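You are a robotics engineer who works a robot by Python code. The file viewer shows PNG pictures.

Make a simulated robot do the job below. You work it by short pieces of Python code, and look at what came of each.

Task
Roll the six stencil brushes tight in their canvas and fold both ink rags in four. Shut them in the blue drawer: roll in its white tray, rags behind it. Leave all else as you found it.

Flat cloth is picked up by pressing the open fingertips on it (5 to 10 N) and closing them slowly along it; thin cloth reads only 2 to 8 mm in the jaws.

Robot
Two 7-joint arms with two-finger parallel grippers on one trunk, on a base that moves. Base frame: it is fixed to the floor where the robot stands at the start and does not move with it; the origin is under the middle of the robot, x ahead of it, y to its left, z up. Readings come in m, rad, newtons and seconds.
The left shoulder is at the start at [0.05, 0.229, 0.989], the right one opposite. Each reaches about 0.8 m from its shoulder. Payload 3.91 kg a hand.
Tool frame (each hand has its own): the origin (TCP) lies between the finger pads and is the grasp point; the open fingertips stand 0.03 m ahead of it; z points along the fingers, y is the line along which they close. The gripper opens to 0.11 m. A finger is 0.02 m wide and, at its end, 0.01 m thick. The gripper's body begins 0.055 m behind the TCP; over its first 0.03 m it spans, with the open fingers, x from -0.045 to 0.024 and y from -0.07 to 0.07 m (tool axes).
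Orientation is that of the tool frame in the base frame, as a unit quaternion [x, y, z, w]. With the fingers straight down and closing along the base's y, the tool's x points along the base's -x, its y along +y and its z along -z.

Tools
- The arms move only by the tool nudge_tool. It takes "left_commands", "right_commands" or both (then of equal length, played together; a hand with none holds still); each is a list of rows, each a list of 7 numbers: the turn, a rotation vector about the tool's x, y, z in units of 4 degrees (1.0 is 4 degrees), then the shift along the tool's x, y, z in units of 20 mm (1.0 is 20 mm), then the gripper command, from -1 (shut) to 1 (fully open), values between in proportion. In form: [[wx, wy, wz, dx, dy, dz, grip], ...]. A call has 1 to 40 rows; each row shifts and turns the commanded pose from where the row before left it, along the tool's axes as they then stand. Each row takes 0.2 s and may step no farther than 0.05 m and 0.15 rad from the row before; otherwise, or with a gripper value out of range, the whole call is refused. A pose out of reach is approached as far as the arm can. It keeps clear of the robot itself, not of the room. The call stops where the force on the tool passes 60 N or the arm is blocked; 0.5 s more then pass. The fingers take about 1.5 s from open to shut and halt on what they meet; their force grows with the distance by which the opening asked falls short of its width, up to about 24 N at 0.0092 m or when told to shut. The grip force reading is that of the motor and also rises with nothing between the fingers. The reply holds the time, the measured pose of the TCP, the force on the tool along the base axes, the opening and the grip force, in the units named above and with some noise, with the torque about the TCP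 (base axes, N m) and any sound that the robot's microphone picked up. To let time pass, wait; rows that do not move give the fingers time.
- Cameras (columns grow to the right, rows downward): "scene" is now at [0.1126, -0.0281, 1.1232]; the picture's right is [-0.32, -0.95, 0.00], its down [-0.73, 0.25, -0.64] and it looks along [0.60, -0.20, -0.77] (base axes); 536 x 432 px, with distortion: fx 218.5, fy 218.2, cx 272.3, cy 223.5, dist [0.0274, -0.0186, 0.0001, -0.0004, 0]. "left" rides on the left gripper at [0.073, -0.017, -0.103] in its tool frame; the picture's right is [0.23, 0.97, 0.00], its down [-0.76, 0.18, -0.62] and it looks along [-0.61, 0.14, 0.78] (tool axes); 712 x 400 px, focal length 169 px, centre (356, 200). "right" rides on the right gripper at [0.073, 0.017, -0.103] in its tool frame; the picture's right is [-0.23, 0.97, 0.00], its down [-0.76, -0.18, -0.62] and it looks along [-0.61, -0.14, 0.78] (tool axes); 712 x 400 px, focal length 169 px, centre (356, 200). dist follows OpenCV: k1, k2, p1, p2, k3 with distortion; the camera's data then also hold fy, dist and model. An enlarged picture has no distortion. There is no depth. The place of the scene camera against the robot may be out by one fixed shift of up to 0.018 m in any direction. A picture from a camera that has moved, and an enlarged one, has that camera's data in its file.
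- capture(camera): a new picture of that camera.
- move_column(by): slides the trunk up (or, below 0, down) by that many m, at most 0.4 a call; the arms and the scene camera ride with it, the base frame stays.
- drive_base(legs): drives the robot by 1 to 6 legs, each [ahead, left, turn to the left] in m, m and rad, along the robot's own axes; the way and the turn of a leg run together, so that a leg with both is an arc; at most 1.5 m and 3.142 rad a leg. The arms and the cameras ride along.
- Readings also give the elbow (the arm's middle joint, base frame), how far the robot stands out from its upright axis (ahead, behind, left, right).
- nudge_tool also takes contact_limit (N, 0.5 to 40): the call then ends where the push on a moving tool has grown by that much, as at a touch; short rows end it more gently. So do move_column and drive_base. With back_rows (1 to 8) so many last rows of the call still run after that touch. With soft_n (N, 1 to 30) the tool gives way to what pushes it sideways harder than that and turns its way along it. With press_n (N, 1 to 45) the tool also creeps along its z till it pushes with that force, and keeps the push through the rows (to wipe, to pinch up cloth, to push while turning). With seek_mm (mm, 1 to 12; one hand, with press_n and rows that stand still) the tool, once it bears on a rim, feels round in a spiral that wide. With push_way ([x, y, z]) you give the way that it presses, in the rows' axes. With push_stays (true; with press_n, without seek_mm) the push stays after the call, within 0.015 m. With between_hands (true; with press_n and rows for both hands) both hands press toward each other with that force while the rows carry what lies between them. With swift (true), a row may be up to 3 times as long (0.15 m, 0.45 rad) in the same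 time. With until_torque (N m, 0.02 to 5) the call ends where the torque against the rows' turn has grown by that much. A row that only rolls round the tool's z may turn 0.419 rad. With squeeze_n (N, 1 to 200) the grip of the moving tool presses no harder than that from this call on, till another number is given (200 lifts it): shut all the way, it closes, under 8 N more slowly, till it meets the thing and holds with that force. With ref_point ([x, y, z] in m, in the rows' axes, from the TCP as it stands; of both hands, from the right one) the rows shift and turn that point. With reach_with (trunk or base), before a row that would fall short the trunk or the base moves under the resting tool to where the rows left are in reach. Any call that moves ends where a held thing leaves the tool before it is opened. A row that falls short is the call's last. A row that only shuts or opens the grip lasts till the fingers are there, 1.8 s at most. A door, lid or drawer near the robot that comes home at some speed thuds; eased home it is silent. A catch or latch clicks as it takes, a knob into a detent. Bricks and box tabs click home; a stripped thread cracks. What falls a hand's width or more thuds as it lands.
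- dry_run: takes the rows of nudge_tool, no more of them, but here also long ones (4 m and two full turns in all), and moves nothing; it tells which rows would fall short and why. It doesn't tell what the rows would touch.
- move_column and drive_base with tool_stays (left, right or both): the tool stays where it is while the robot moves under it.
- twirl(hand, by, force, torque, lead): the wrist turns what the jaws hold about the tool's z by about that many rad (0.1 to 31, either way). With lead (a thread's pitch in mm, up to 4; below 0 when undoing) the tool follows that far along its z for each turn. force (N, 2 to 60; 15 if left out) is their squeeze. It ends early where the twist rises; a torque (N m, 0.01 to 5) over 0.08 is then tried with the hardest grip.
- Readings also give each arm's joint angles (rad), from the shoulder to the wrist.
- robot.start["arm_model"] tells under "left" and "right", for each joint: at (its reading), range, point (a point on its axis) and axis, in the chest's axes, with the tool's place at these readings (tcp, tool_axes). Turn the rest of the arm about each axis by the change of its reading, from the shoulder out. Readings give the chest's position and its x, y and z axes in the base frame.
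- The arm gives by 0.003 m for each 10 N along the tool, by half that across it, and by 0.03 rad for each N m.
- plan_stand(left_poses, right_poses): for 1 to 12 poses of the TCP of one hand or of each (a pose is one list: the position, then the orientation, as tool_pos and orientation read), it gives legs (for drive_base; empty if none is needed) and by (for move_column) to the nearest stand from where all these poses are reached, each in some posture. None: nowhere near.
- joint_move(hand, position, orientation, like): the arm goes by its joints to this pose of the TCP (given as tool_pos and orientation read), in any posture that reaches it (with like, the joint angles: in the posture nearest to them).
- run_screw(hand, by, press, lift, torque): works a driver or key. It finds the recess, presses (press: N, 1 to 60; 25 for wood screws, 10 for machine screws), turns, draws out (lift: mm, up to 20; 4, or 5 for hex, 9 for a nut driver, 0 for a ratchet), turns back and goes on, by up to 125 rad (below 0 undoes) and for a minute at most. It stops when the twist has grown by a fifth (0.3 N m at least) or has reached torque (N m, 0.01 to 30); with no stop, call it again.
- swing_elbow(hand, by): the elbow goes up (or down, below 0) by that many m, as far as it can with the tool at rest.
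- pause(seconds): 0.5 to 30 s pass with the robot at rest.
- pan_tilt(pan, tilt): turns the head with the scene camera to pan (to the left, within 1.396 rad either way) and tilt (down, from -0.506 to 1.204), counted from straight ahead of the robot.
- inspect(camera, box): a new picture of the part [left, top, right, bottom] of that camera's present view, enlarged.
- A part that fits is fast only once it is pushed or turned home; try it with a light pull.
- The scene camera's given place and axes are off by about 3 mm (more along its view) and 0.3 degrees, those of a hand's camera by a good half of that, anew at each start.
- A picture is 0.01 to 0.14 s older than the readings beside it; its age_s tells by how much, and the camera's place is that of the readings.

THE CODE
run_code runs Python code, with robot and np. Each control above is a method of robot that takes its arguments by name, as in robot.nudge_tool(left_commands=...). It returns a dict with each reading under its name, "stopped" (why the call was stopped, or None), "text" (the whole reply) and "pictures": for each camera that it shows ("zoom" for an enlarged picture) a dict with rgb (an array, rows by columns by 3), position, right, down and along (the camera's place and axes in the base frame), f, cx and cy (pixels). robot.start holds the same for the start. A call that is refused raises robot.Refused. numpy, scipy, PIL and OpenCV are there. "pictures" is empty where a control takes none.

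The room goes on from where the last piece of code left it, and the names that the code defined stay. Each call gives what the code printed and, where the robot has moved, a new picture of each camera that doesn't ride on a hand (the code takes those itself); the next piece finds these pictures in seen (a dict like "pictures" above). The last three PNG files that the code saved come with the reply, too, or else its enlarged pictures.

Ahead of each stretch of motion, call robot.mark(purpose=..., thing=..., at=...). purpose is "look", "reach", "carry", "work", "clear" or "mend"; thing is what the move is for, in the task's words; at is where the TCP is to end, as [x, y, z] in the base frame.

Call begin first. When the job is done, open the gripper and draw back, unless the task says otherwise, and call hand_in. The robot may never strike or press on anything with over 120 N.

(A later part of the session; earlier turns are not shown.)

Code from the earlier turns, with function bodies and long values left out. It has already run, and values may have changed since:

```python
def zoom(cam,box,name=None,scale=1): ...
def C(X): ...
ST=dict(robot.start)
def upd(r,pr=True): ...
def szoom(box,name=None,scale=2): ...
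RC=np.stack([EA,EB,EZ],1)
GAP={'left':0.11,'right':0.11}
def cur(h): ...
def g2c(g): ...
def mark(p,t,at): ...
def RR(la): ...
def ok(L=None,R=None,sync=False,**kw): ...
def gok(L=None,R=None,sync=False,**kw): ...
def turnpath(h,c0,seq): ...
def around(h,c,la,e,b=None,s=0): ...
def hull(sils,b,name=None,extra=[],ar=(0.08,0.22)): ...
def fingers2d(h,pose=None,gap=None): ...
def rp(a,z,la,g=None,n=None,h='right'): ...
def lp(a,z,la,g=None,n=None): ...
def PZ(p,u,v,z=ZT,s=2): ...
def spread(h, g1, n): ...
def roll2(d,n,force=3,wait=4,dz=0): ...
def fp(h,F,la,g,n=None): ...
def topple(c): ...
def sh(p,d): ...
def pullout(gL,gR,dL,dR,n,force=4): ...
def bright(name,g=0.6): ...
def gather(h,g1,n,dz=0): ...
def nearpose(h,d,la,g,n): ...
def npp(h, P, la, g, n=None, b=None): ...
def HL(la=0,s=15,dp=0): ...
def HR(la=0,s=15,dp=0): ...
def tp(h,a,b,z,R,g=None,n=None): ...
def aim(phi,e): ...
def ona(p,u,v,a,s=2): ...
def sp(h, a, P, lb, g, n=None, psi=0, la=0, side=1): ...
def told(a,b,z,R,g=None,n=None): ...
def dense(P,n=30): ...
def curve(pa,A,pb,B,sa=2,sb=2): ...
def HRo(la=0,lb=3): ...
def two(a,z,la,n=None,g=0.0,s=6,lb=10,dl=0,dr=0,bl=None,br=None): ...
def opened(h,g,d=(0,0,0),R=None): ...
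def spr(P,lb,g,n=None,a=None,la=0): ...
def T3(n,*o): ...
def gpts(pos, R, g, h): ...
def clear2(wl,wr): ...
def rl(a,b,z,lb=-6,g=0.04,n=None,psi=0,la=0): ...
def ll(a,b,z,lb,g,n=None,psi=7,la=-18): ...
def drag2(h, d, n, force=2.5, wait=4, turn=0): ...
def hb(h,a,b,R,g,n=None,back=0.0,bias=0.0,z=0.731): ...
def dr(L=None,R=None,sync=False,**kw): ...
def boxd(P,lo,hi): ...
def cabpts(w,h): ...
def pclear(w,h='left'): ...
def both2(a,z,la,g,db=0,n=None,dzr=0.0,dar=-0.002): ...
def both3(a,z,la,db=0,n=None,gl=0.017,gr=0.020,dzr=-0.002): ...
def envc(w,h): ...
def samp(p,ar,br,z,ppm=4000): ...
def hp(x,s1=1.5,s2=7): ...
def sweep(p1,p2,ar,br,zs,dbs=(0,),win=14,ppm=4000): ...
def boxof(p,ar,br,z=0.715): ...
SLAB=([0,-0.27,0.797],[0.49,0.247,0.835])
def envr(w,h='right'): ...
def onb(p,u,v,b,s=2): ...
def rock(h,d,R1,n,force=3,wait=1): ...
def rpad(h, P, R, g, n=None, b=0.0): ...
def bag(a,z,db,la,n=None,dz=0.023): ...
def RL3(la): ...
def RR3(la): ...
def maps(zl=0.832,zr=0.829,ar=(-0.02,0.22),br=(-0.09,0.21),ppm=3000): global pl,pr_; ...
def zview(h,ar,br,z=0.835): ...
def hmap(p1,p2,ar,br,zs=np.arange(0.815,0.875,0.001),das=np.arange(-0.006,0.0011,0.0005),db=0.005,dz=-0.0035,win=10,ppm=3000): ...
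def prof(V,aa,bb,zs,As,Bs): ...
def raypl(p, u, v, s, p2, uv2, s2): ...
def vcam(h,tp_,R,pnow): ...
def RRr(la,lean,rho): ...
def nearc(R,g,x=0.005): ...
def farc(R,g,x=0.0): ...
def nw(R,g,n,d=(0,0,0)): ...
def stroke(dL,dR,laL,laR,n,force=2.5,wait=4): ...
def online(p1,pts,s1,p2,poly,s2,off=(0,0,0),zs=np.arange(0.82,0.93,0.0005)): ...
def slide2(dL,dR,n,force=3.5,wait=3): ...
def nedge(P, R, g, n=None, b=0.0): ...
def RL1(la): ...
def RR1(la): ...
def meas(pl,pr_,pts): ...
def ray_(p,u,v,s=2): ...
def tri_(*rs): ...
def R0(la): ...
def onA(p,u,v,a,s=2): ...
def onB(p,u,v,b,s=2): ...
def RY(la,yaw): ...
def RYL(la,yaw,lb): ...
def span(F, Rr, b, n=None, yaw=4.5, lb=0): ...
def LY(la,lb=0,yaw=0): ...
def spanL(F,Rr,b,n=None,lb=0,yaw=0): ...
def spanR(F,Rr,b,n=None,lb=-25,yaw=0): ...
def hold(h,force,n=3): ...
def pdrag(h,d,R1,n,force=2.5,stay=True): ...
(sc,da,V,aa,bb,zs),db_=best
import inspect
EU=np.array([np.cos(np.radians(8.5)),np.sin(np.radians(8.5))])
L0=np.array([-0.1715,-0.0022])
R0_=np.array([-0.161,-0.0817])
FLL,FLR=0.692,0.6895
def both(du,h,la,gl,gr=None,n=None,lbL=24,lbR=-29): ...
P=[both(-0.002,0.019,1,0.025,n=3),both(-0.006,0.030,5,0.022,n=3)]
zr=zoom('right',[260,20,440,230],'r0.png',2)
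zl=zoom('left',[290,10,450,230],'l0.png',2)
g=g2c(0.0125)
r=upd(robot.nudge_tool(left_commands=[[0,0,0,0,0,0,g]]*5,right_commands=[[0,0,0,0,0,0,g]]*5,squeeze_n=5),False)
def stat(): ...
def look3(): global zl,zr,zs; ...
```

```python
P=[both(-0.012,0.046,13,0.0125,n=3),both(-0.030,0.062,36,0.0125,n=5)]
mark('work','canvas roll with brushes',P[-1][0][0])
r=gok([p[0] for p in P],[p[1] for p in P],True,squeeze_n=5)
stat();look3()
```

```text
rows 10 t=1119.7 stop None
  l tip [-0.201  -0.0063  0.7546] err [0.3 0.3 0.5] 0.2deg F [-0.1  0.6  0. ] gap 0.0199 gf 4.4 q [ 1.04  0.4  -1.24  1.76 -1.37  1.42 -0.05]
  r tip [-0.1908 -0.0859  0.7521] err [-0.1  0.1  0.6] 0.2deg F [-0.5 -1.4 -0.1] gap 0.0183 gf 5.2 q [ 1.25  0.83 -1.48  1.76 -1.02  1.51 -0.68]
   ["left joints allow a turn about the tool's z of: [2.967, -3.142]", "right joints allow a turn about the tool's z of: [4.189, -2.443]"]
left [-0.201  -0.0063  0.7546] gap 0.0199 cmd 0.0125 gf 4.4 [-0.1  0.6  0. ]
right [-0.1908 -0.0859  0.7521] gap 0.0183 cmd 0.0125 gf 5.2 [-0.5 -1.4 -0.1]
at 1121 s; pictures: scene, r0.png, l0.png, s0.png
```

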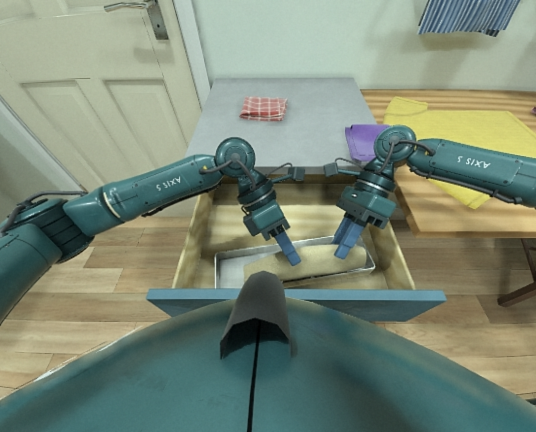

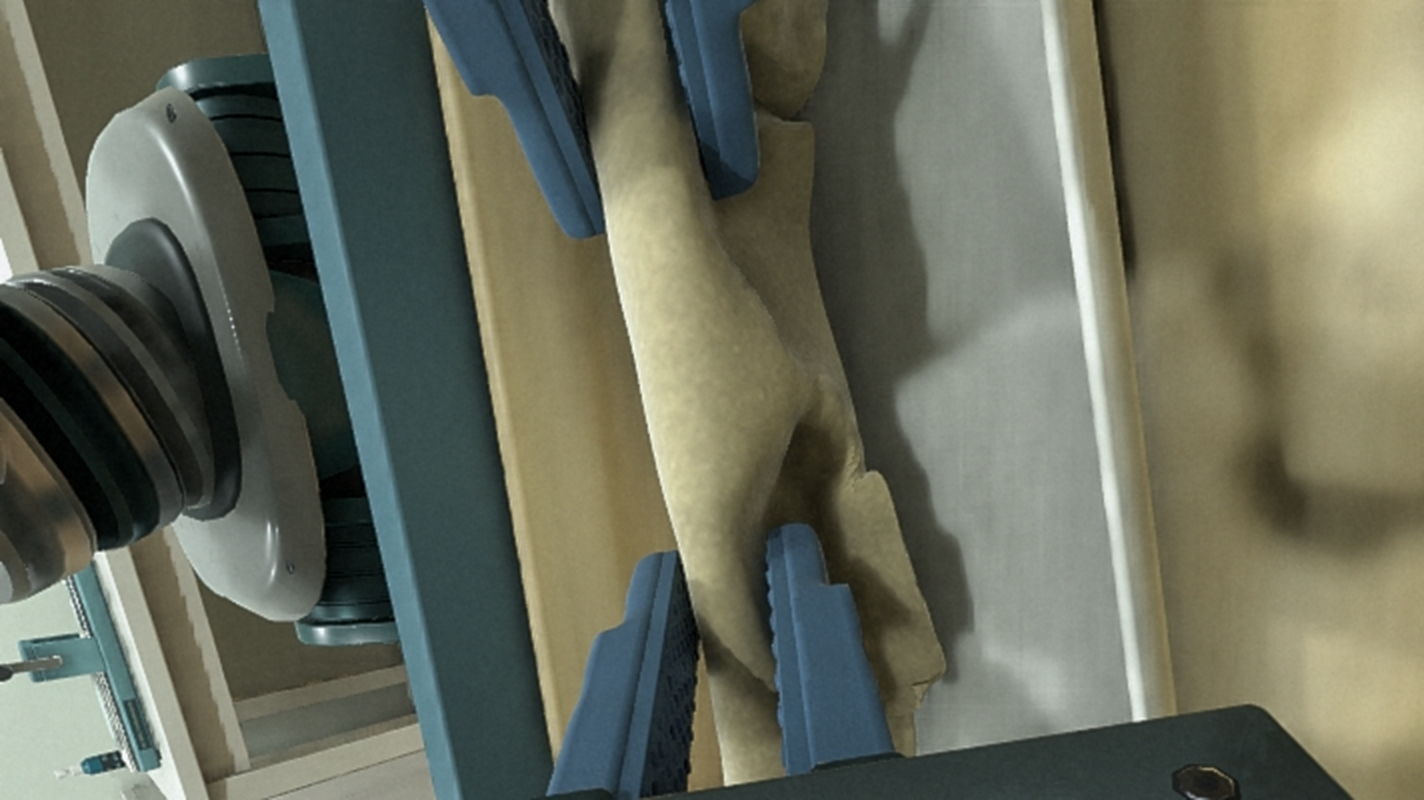

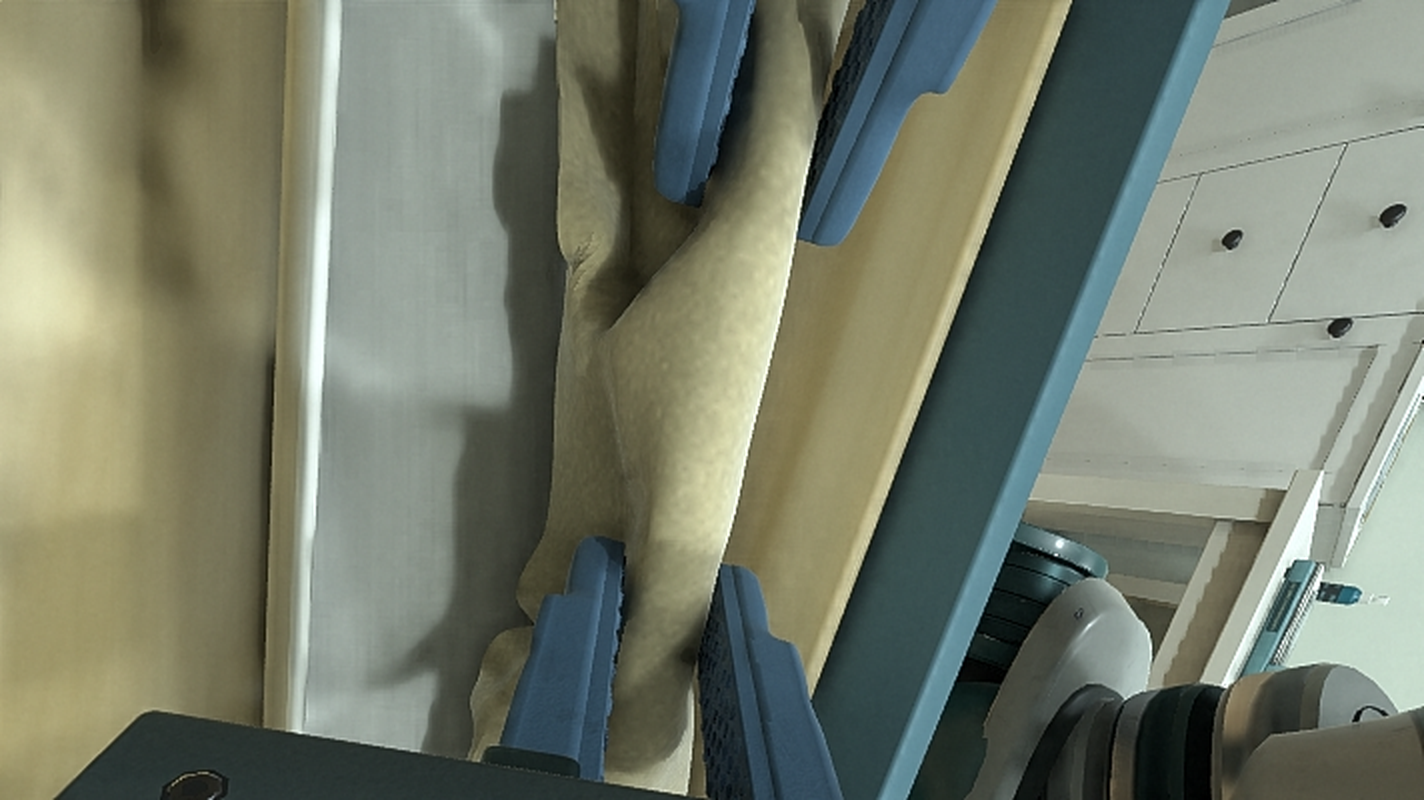

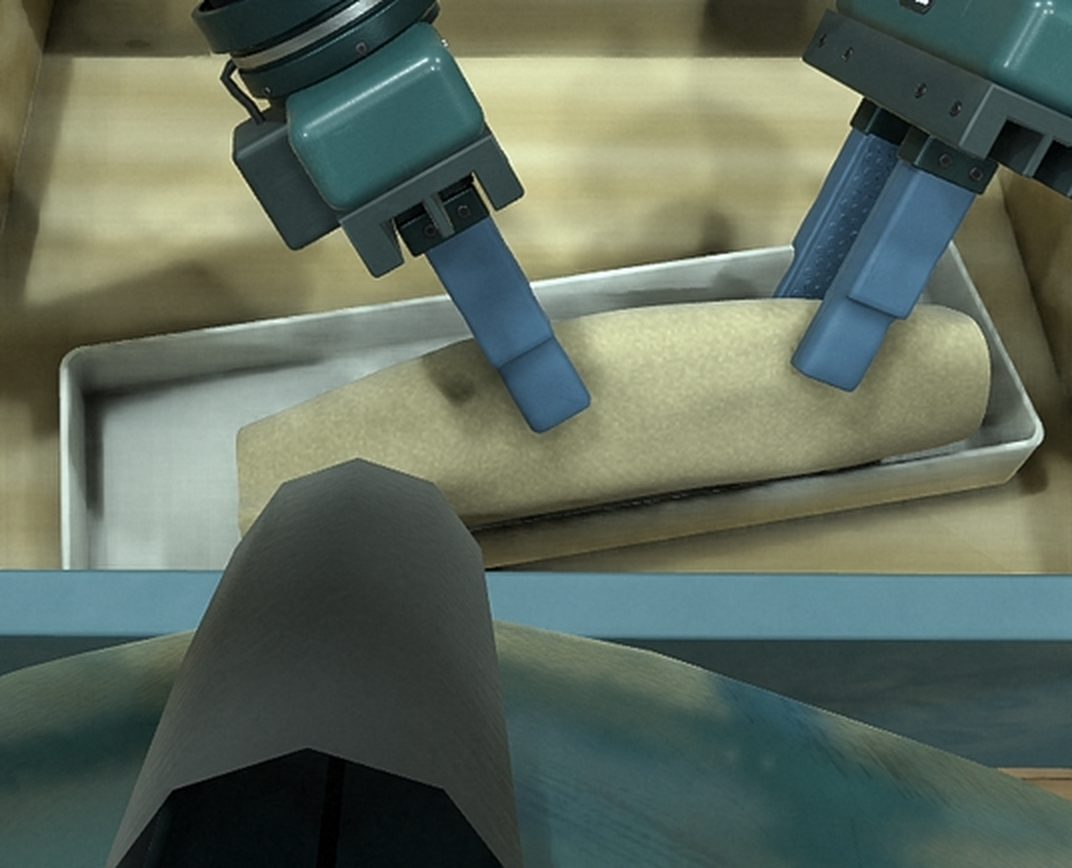

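```python
off=np.array([-0.002,0.006,-0.0035])
def rr(p,u,v):
    o,d=ray_(p,u,v);return o-off,d
def U(X):
    X=np.array(X);d=X[:2]-L0;return np.round([d@EU,d@np.array([-EU[1],EU[0]]),X[2]-0.692],4)
for nm,r_,l_ in [('notch1',(862,476),(572,262)),('notch2',(810,122),(520,600)),('bulge',(812,388),(607,335)),('Rrear tip',(790,525),(685,205)),('Lrear tip',(735,195),(600,538))]:
    X,e=tri_(rr(zr,*r_),ray_(zl,*l_));print(nm,X,e,'u,v,h',U(X))
# belly outline in scene
for u,v in [(500,522),(600,503),(700,490),(800,473),(900,452),(960,438),(238,430),(240,520),(990,370),(700,303),(400,365)]:
    print((u,v),[U(PZ(zs,u,v,z)) for z in (0.72,0.735,0.75,0.765)])
# tray rim
for u,v in [(65,355),(500,288),(790,247),(1040,435),(700,497),(500,530)]:
    print('rim',(u,v),U(PZ(zs,u,v,0.716)))
for u,v in [(1048,0),(1135,700)]: print('rimR',U(PZ(zr,u,v,0.7125)-off))
for u,v in [(330,0),(298,720)]: print('rimL',U(PZ(zl,u,v,0.716)))
```

```text
notch1 [-0.1708 -0.0701  0.7258] [0.0006, 0.0006] u,v,h [-0.0093 -0.0673  0.0338]
notch2 [-0.1831  0.0077  0.7228] [0.0002, 0.0002] u,v,h [-0.01    0.0115  0.0308]
bulge [-0.1709 -0.0523  0.7465] [0.0006, 0.0006] u,v,h [-0.0068 -0.0496  0.0545]
Rrear tip [-0.1752 -0.0798  0.7527] [0.0011, 0.0011] u,v,h [-0.0151 -0.0762  0.0607]
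Lrear tip [-0.1838 -0.0128  0.7492] [0.0007, 0.0007] u,v,h [-0.0137 -0.0087  0.0572]
(500, 522) [array([-0.0564,  0.019 ,  0.028 ]), array([-0.0623,  0.0209,  0.043 ]), array([-0.0681,  0.0227,  0.058 ]), array([-0.074 ,  0.0246,  0.073 ])]
(600, 503) [array([-0.0548, -0.0148,  0.028 ]), array([-0.0607, -0.0117,  0.043 ]), array([-0.0666, -0.0086,  0.058 ]), array([-0.0726, -0.0055,  0.073 ])]
(700, 490) [array([-0.0552, -0.0486,  0.028 ]), array([-0.0611, -0.0443,  0.043 ]), array([-0.067, -0.04 ,  0.058]), array([-0.0729, -0.0357,  0.073 ])]
(800, 473) [array([-0.0542, -0.0833,  0.028 ]), array([-0.0602, -0.0778,  0.043 ]), array([-0.0661, -0.0722,  0.058 ]), array([-0.0721, -0.0667,  0.073 ])]
(900, 452) [array([-0.0519, -0.1191,  0.028 ]), array([-0.0579, -0.1122,  0.043 ]), array([-0.0639, -0.1054,  0.058 ]), array([-0.0699, -0.0986,  0.073 ])]
(960, 438) [array([-0.0499, -0.1411,  0.028 ]), array([-0.056 , -0.1335,  0.043 ]), array([-0.0621, -0.1259,  0.058 ]), array([-0.0682, -0.1183,  0.073 ])]
(238, 430) [array([-0.0112,  0.1013,  0.028 ]), array([-0.0187,  0.1002,  0.043 ]), array([-0.0261,  0.0992,  0.058 ]), array([-0.0336,  0.0982,  0.073 ])]
(240, 520) [array([-0.0434,  0.1029,  0.028 ]), array([-0.0497,  0.1018,  0.043 ]), array([-0.056 ,  0.1007,  0.058 ]), array([-0.0623,  0.0996,  0.073 ])]
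(990, 370) [array([-0.0267, -0.1615,  0.028 ]), array([-0.0337, -0.1532,  0.043 ]), array([-0.0406, -0.1448,  0.058 ]), array([-0.0475, -0.1365,  0.073 ])]
(700, 303) [array([ 0.0147, -0.0682,  0.028 ]), array([ 0.0063, -0.0632,  0.043 ]), array([-0.0021, -0.0582,  0.058 ]), array([-0.0105, -0.0532,  0.073 ])]
(400, 365) [array([0.0055, 0.0432, 0.028 ]), array([-0.0026,  0.0442,  0.043 ]), array([-0.0107,  0.0452,  0.058 ]), array([-0.0188,  0.0462,  0.073 ])]
rim (65, 355) [0.029  0.1607 0.024 ]
rim (500, 288) [0.0339 0.0018 0.024 ]
rim (790, 247) [ 0.0358 -0.1099  0.024 ]
rim (1040, 435) [-0.0513 -0.1707  0.024 ]
rim (700, 497) [-0.056  -0.0491  0.024 ]
rim (500, 530) [-0.0576  0.019   0.024 ]
rimR [0.0384 0.0057 0.024 ]
rimR [ 0.0396 -0.1274  0.024 ]
rimL [ 0.0405 -0.0896  0.024 ]
rimL [0.038  0.0454 0.024 ]
at 1121 s; pictures: none, as the robot has not moved
```

```python
def both2(a,h,la,g,n=None,yaw=0,bm=-0.032,lbL=24,lbR=-29,gr=None):
    """a,bm: midpoint between the two tips"""
    e=np.array([-np.sin(np.radians(yaw)),np.cos(np.radians(yaw))])*0.0401
    l=np.array([a,bm])+e;r=np.array([a,bm])-e
    return told(l[0],l[1],FLL+h,LY(la,lbL,yaw),g,n),told(r[0],r[1],FLR+h,RYL(la,yaw,lbR),g if gr is None else gr,n)
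for a,h in [(-0.228,0.036),(-0.215,0.03),(-0.205,0.024),(-0.197,0.018)]:
    for la in (40,45,50,55,60):
        wl,wr=both2(a,h,la,0.02)
        print(a,h,la,'L',envr(wl,'left'),'R',envr(wr,'right'))
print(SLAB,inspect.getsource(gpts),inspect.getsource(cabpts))
```

```text
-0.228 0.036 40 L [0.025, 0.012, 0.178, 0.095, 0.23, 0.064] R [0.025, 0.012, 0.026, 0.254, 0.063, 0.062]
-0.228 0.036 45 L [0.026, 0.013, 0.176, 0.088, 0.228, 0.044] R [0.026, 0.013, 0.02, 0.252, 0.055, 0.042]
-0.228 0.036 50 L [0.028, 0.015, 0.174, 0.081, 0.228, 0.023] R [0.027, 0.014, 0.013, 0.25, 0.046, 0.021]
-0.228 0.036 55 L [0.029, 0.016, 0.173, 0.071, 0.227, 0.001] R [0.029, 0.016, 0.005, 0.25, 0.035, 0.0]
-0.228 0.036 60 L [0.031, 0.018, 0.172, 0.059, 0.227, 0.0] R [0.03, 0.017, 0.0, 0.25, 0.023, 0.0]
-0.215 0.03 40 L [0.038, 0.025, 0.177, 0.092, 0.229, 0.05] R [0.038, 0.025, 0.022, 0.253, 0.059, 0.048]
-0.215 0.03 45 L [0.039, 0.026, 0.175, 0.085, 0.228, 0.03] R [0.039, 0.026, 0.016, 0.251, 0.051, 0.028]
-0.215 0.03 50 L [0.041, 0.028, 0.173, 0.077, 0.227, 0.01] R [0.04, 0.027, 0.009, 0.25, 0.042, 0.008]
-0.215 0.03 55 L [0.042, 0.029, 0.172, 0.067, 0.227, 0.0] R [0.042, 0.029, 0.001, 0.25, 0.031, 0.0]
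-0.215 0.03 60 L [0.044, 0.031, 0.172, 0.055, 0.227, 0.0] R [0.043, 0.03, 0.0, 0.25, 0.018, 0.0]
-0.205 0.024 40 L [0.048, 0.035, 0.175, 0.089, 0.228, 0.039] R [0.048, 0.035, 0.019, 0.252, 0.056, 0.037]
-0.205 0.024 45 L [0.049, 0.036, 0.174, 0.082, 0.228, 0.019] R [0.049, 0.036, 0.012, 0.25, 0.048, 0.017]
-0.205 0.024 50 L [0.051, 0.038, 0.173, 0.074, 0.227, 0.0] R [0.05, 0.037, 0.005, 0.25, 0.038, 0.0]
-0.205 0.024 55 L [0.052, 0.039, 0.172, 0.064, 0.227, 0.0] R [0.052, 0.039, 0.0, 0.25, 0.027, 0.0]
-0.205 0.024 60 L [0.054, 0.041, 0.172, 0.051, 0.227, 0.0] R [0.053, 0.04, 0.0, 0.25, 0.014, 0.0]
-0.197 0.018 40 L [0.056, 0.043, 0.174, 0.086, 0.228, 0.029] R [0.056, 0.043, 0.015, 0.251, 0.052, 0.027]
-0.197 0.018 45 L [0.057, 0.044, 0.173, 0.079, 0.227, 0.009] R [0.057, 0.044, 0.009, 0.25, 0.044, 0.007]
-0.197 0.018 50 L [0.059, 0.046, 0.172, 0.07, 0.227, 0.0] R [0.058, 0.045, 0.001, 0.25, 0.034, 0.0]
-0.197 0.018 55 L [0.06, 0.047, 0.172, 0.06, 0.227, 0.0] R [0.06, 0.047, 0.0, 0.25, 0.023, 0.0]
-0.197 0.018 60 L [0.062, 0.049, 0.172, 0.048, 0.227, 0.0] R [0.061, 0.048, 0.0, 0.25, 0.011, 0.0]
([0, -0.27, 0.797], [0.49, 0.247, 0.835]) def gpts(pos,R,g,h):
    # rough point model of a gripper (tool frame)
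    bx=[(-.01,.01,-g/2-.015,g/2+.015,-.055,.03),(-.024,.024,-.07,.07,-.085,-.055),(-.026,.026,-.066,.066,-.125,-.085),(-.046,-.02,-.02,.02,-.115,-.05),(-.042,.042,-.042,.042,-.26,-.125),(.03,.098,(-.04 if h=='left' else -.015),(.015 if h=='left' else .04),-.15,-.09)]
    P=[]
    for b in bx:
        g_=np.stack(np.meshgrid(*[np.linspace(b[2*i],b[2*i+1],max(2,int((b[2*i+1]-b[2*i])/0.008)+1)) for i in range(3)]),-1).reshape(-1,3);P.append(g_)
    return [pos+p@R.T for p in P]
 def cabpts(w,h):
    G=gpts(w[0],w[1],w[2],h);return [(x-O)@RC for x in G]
at 1121 s; pictures: none, as the robot has not moved
```

```python
def mid(du,dv=0):
    m=(L0+R0_)/2+du*EU+dv*np.array([-EU[1],EU[0]]);return m
m=mid(-0.019,0.010);m2=mid(-0.018,0.020)
P=[both2(m[0],0.054,38,0.0125,2,8.5,m[1]),both2(m2[0],0.038,40,0.0125,3,8.5,m2[1]),both2(-0.208,0.0375,45,0.0125,4,4,-0.023),both2(-0.226,0.0375,50,0.0125,4,0,-0.022)]
for wl,wr in P: print(C(wl[0]+0.03*wl[1][:,2]),C(wr[0]+0.03*wr[1][:,2]),'L',envr(wl,'left'),'R',envr(wr,'right'))
print(ok([p[0] for p in P],[p[1] for p in P],True))
mark('carry','canvas roll with brushes',P[1][0][0])
r=gok([p[0] for p in P[:2]],[p[1] for p in P[:2]],True,squeeze_n=5)
stat();look3()
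```

```text
[-0.1924  0.0048  0.746 ] [-0.1806 -0.0745  0.7435] L [0.062, 0.049, 0.199, 0.095, 0.249, 0.054] R [0.076, 0.063, 0.049, 0.243, 0.09, 0.029]
[-0.1929  0.0148  0.73  ] [-0.1811 -0.0645  0.7275] L [0.062, 0.049, 0.204, 0.075, 0.255, 0.04] R [0.076, 0.063, 0.048, 0.228, 0.088, 0.012]
[-0.2108  0.017   0.7295] [-0.2052 -0.063   0.727 ] L [0.046, 0.033, 0.194, 0.074, 0.247, 0.036] R [0.052, 0.039, 0.035, 0.234, 0.072, 0.019]
[-0.226   0.0181  0.7295] [-0.226  -0.0621  0.727 ] L [0.032, 0.019, 0.184, 0.073, 0.238, 0.022] R [0.032, 0.019, 0.022, 0.241, 0.055, 0.021]
True
rows 7 t=1126.9 stop None
  l tip [-0.1932  0.0151  0.7297] err [-0.4  0.2 -0.1] 0.6deg F [ 0.4 -0.2  0. ] gap 0.0197 gf 4.5 q [ 1.    0.44 -1.24  1.69 -1.33  1.44 -0.15]
  r tip [-0.181  -0.0644  0.7269] err [ 0.1  0.2 -0.5] 0.3deg F [-1.4 -0.4  0.4] gap 0.0183 gf 5.1 q [ 1.22  0.71 -1.51  1.62 -1.02  1.53 -0.69]
   ["left joints allow a turn about the tool's z of: [2.793, -4.014]", "right joints allow a turn about the tool's z of: [4.189, -2.443]"]
left [-0.1932  0.0151  0.7297] gap 0.0197 cmd 0.0125 gf 4.5 [ 0.4 -0.2  0. ]
right [-0.181  -0.0644  0.7269] gap 0.0183 cmd 0.0125 gf 5.1 [-1.4 -0.4  0.4]
at 1127 s; pictures: scene, r0.png, l0.png, s0.png
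```

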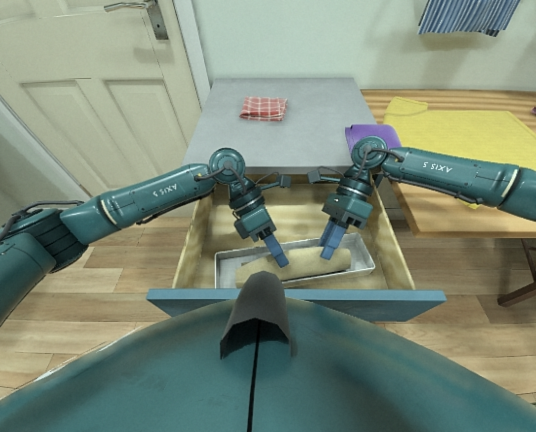

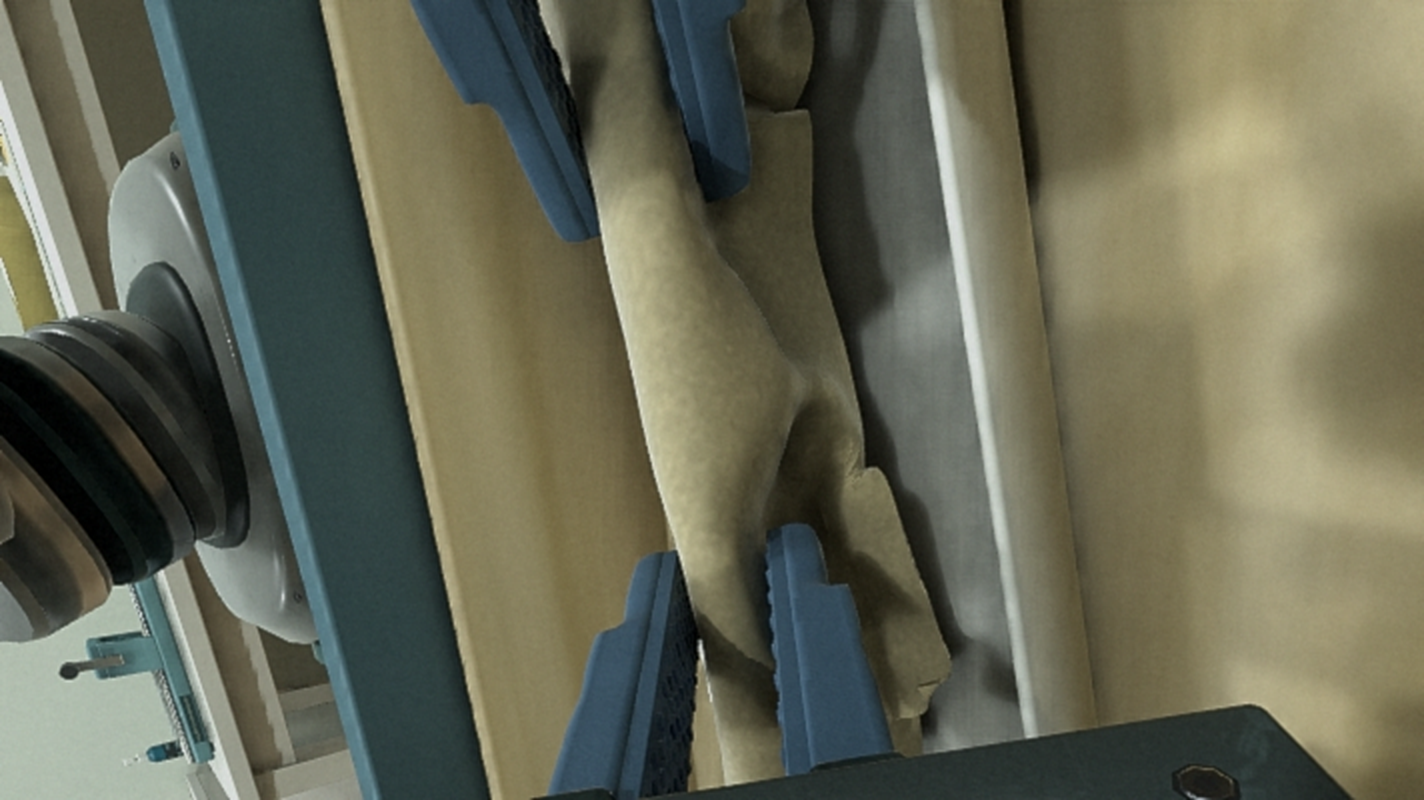

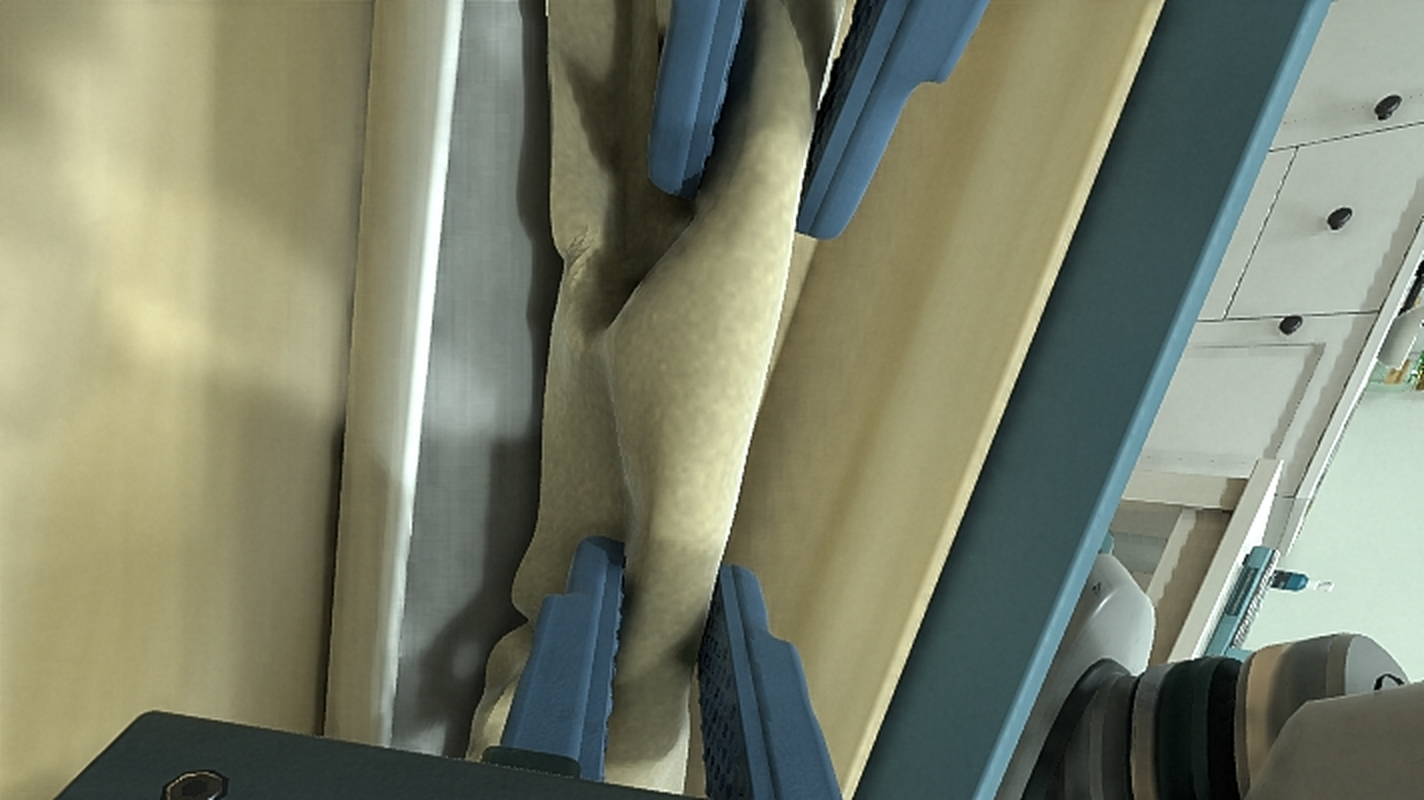

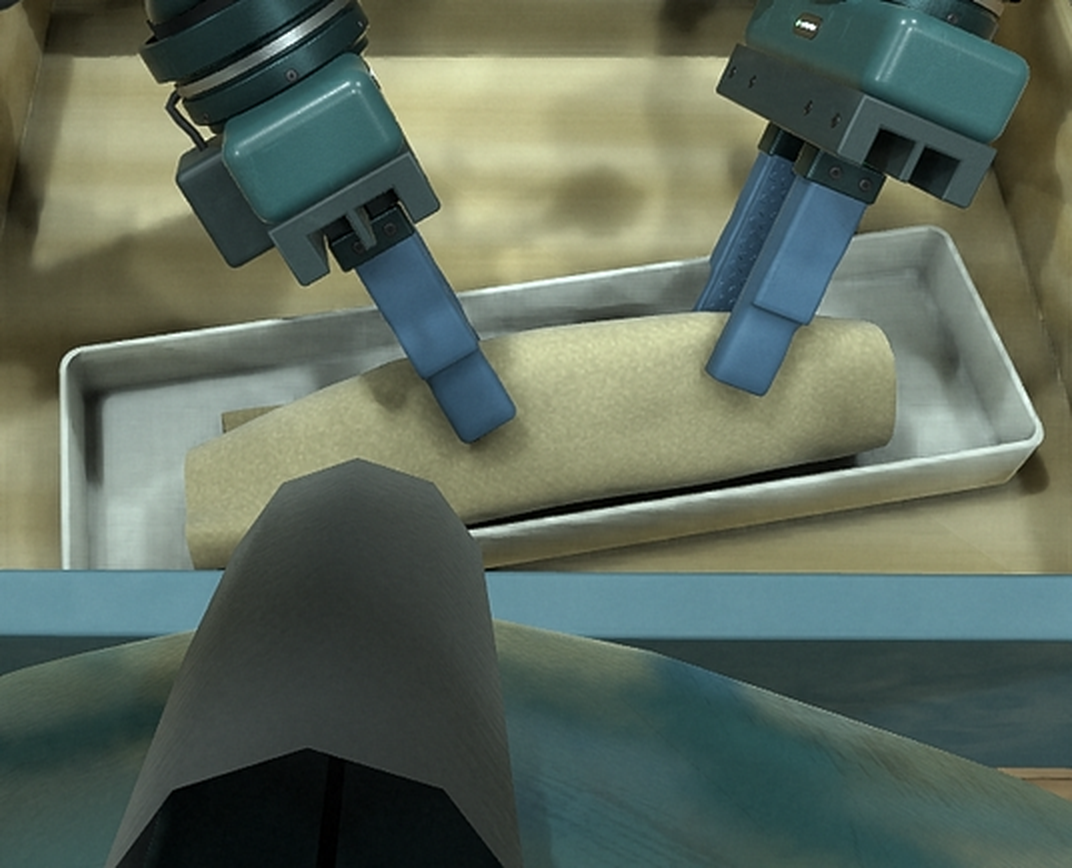

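```python
mark('carry','canvas roll with brushes',P[3][0][0])
r=gok([p[0] for p in P[2:]],[p[1] for p in P[2:]],True,squeeze_n=5)
stat();look3()
```

```text
rows 10 t=1129.3 stop None
  l tip [-0.2257  0.0179  0.73  ] err [ 0.3 -0.1  0.4] 0.2deg F [ 0.3 -0.5  0. ] gap 0.0197 gf 4.4 q [ 0.96  0.38 -1.25  1.59 -1.18  1.57 -0.25]
  r tip [-0.2257 -0.0629  0.7275] err [ 0.3 -0.8  0.5] 0.3deg F [-1.  -0.8  0.5] gap 0.0183 gf 5.5 q [ 1.15  0.81 -1.54  1.75 -0.92  1.43 -0.55]
   ["left joints allow a turn about the tool's z of: [2.793, -4.014]", "right joints allow a turn about the tool's z of: [4.014, -2.618]"]
left [-0.2257  0.0179  0.73  ] gap 0.0197 cmd 0.0125 gf 4.4 [ 0.3 -0.5  0. ]
right [-0.2257 -0.0629  0.7275] gap 0.0183 cmd 0.0125 gf 5.5 [-1.  -0.8  0.5]
at 1130 s; pictures: scene, r0.png, l0.png, s0.png
```

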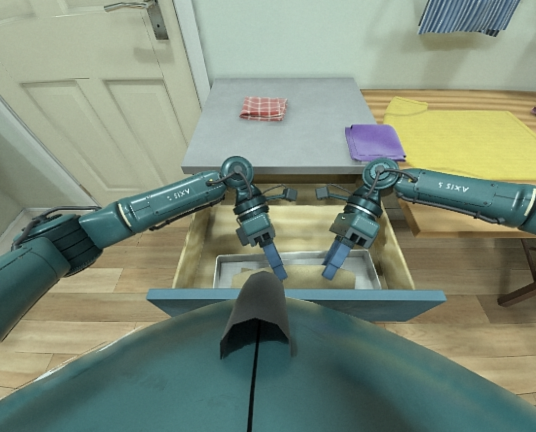

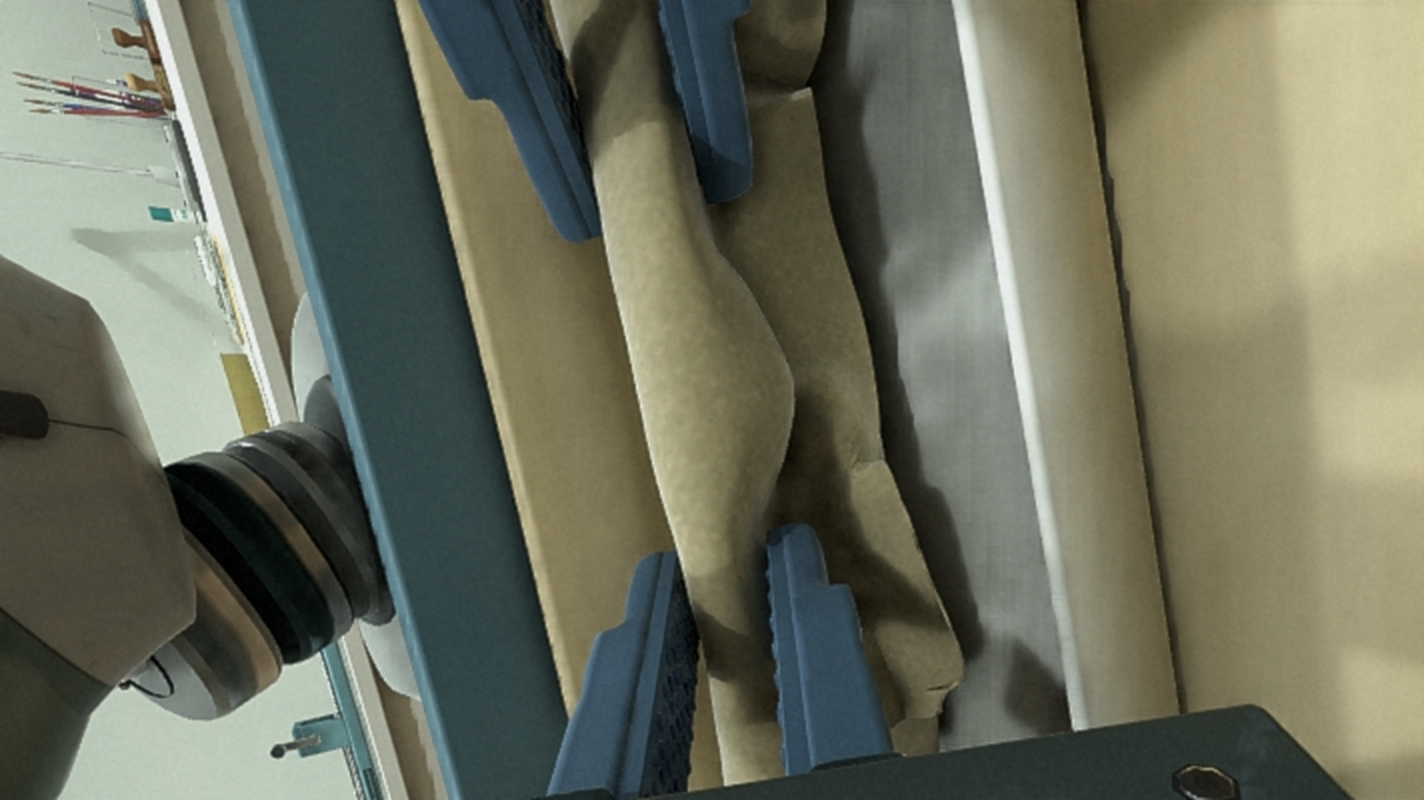

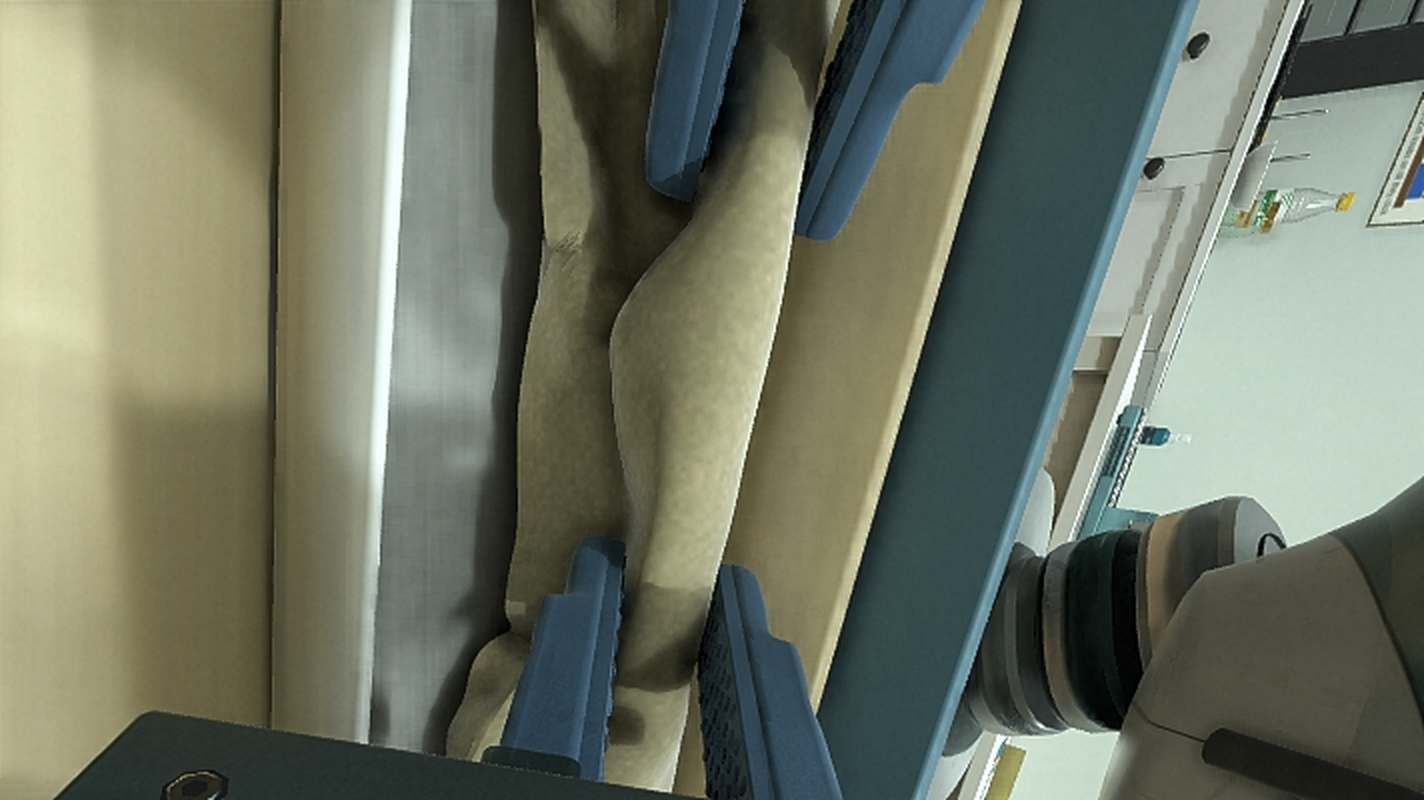

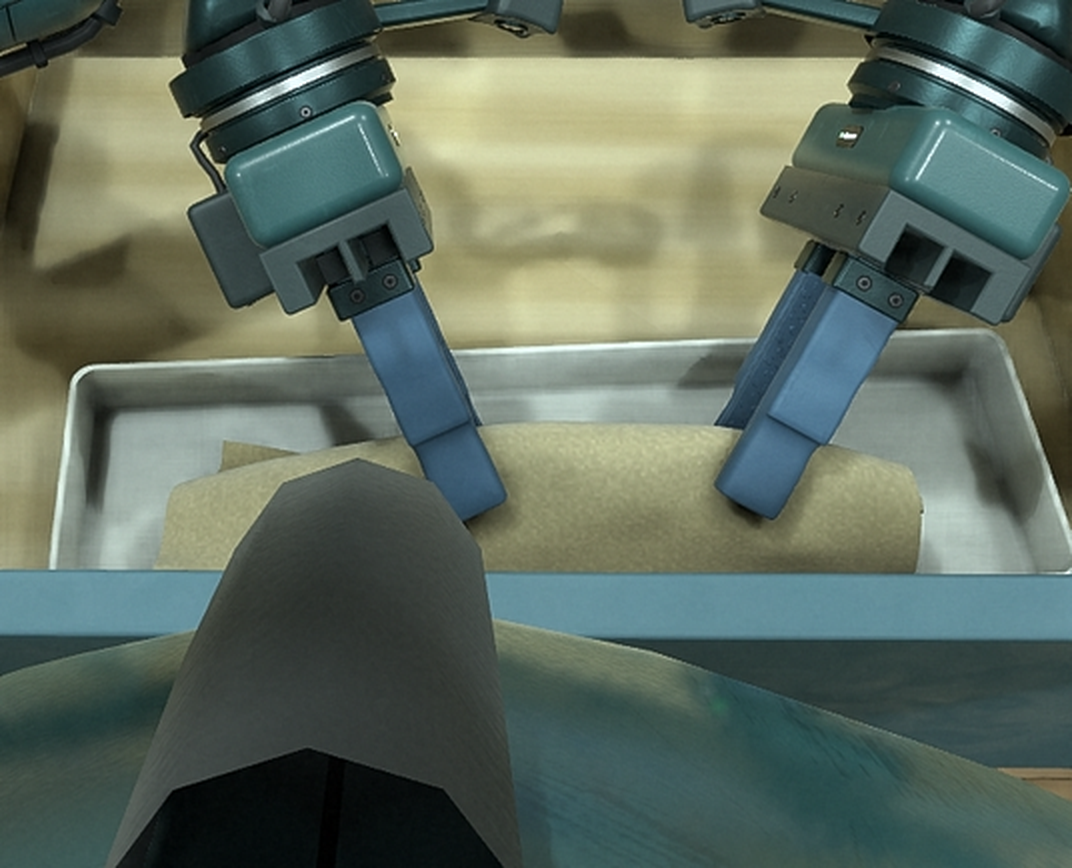

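```python
for nm,r_,l_ in [('notch1',(884,462),(545,243)),('notch2',(808,90),(506,604))]:
    X,e=tri_(rr(zr,*r_),ray_(zl,*l_));print(nm,X,e,'h',round(X[2]-0.692,4))
for u,v in [(78,372),(500,348),(990,332),(52,565),(1068,560)]:
    print('rim',(u,v),PZ(zs,u,v,0.716))
for u,v in [(958,0),(1078,720)]: print('rimR',PZ(zr,u,v,0.7125)-off)
for u,v in [(402,0),(365,730)]: print('rimL',PZ(zl,u,v,0.716))
print('left tail corner',PZ(zs,224,441,0.694))
# hem by epipolar matching of the outline
HR=[(825,40),(812,95),(822,170),(838,250),(862,320),(876,400),(884,460),(915,535),(945,620),(962,675),(940,720)]
HL=[(535,0),(540,120),(545,240),(535,310),(522,380),(518,460),(514,560),(506,610),(475,660),(450,735)]
def dense(H): 
    H=np.array(H,float);t=np.linspace(0,len(H)-1,300);return np.stack([np.interp(t,range(len(H)),H[:,k]) for k in (0,1)],1)
RL_=[ray_(zl,*q) for q in dense(HL)]
for q in HR:
    a=rr(zr,*q);best=min((tri_(a,x) for x in RL_),key=lambda t:t[1][0]);print(q,best)
```

```text
notch1 [-0.2022 -0.0487  0.6986] [0.0004, 0.0004] h 0.0066
notch2 [-0.2044  0.0291  0.701 ] [0.0005, 0.0005] h 0.009
rim (78, 372) [-0.1734  0.1553  0.716 ]
rim (500, 348) [-0.1634  0.0056  0.716 ]
rim (990, 332) [-0.1566 -0.1717  0.716 ]
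rim (52, 565) [-0.2433  0.1532  0.716 ]
rim (1068, 560) [-0.241  -0.1754  0.716 ]
rimR [-0.1595  0.0067  0.716 ]
rimR [-0.1547 -0.1019  0.716 ]
rimL [-0.1557 -0.0551  0.716 ]
rimL [-0.1609  0.0503  0.716 ]
left tail corner [-0.1894  0.1047  0.694 ]
(825, 40) (array([-0.1443, -0.0211,  0.7619]), [0.0, 0.0])
(812, 95) (array([-0.192 ,  0.0168,  0.714 ]), [0.0, 0.0])
(822, 170) (array([-0.2102,  0.018 ,  0.6948]), [0.0003, 0.0003])
(838, 250) (array([-0.2446,  0.0224,  0.6575]), [0.0, 0.0])
(862, 320) (array([-0.2182, -0.0102,  0.6812]), [0.0, 0.0])
(876, 400) (array([-0.2533, -0.0183,  0.6417]), [0.0, 0.0])
(884, 460) (array([-0.3363, -0.0209,  0.5506]), [0.0, 0.0])
(915, 535) (array([-0.1999, -0.0661,  0.6952]), [0.0, 0.0])
(945, 620) (array([-0.2008, -0.0875,  0.6882]), [0.0, 0.0])
(962, 675) (array([-0.213 , -0.1057,  0.6705]), [0.0004, 0.0004])
(940, 720) (array([-0.3874, -0.184 ,  0.4801]), [0.0, 0.0])
at 1130 s; pictures: none, as the robot has not moved
```

```python
P=[both2(-0.2245,0.0315,50,0.0125,2,0.5,-0.022),both2(-0.212,0.030,48,0.0125,4,1,-0.022)]
for wl,wr in P: print('L',envr(wl,'left'),'R',envr(wr,'right'))
mark('work','canvas roll with brushes',P[-1][0][0])
r=gok([p[0] for p in P],[p[1] for p in P],True,squeeze_n=5)
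stat();look3()
```

```text
L [0.033, 0.02, 0.184, 0.069, 0.239, 0.017] R [0.034, 0.021, 0.019, 0.239, 0.052, 0.014]
L [0.045, 0.032, 0.186, 0.07, 0.24, 0.017] R [0.046, 0.033, 0.022, 0.238, 0.056, 0.012]
rows 8 t=1132.1 stop None
  l tip [-0.2128  0.0184  0.7221] err [ 0.1  0.3 -0. ] 0.4deg F [ 0.6  1.  -0.1] gap 0.0197 gf 4.3 q [ 0.97  0.38 -1.25  1.55 -1.21  1.56 -0.28]
  r tip [-0.2114 -0.0618  0.7198] err [-0.1  0.2  0.1] 0.4deg F [-1.4 -1.9  0.5] gap 0.0183 gf 5.3 q [ 1.15  0.78 -1.53  1.69 -0.94  1.44 -0.59]
   ["left joints allow a turn about the tool's z of: [2.793, -4.014]", "right joints allow a turn about the tool's z of: [4.014, -2.443]"]
left [-0.2128  0.0184  0.7221] gap 0.0197 cmd 0.0125 gf 4.3 [ 0.6  1.  -0.1]
right [-0.2114 -0.0618  0.7198] gap 0.0183 cmd 0.0125 gf 5.3 [-1.4 -1.9  0.5]
at 1132 s; pictures: scene, r0.png, l0.png, s0.png
```

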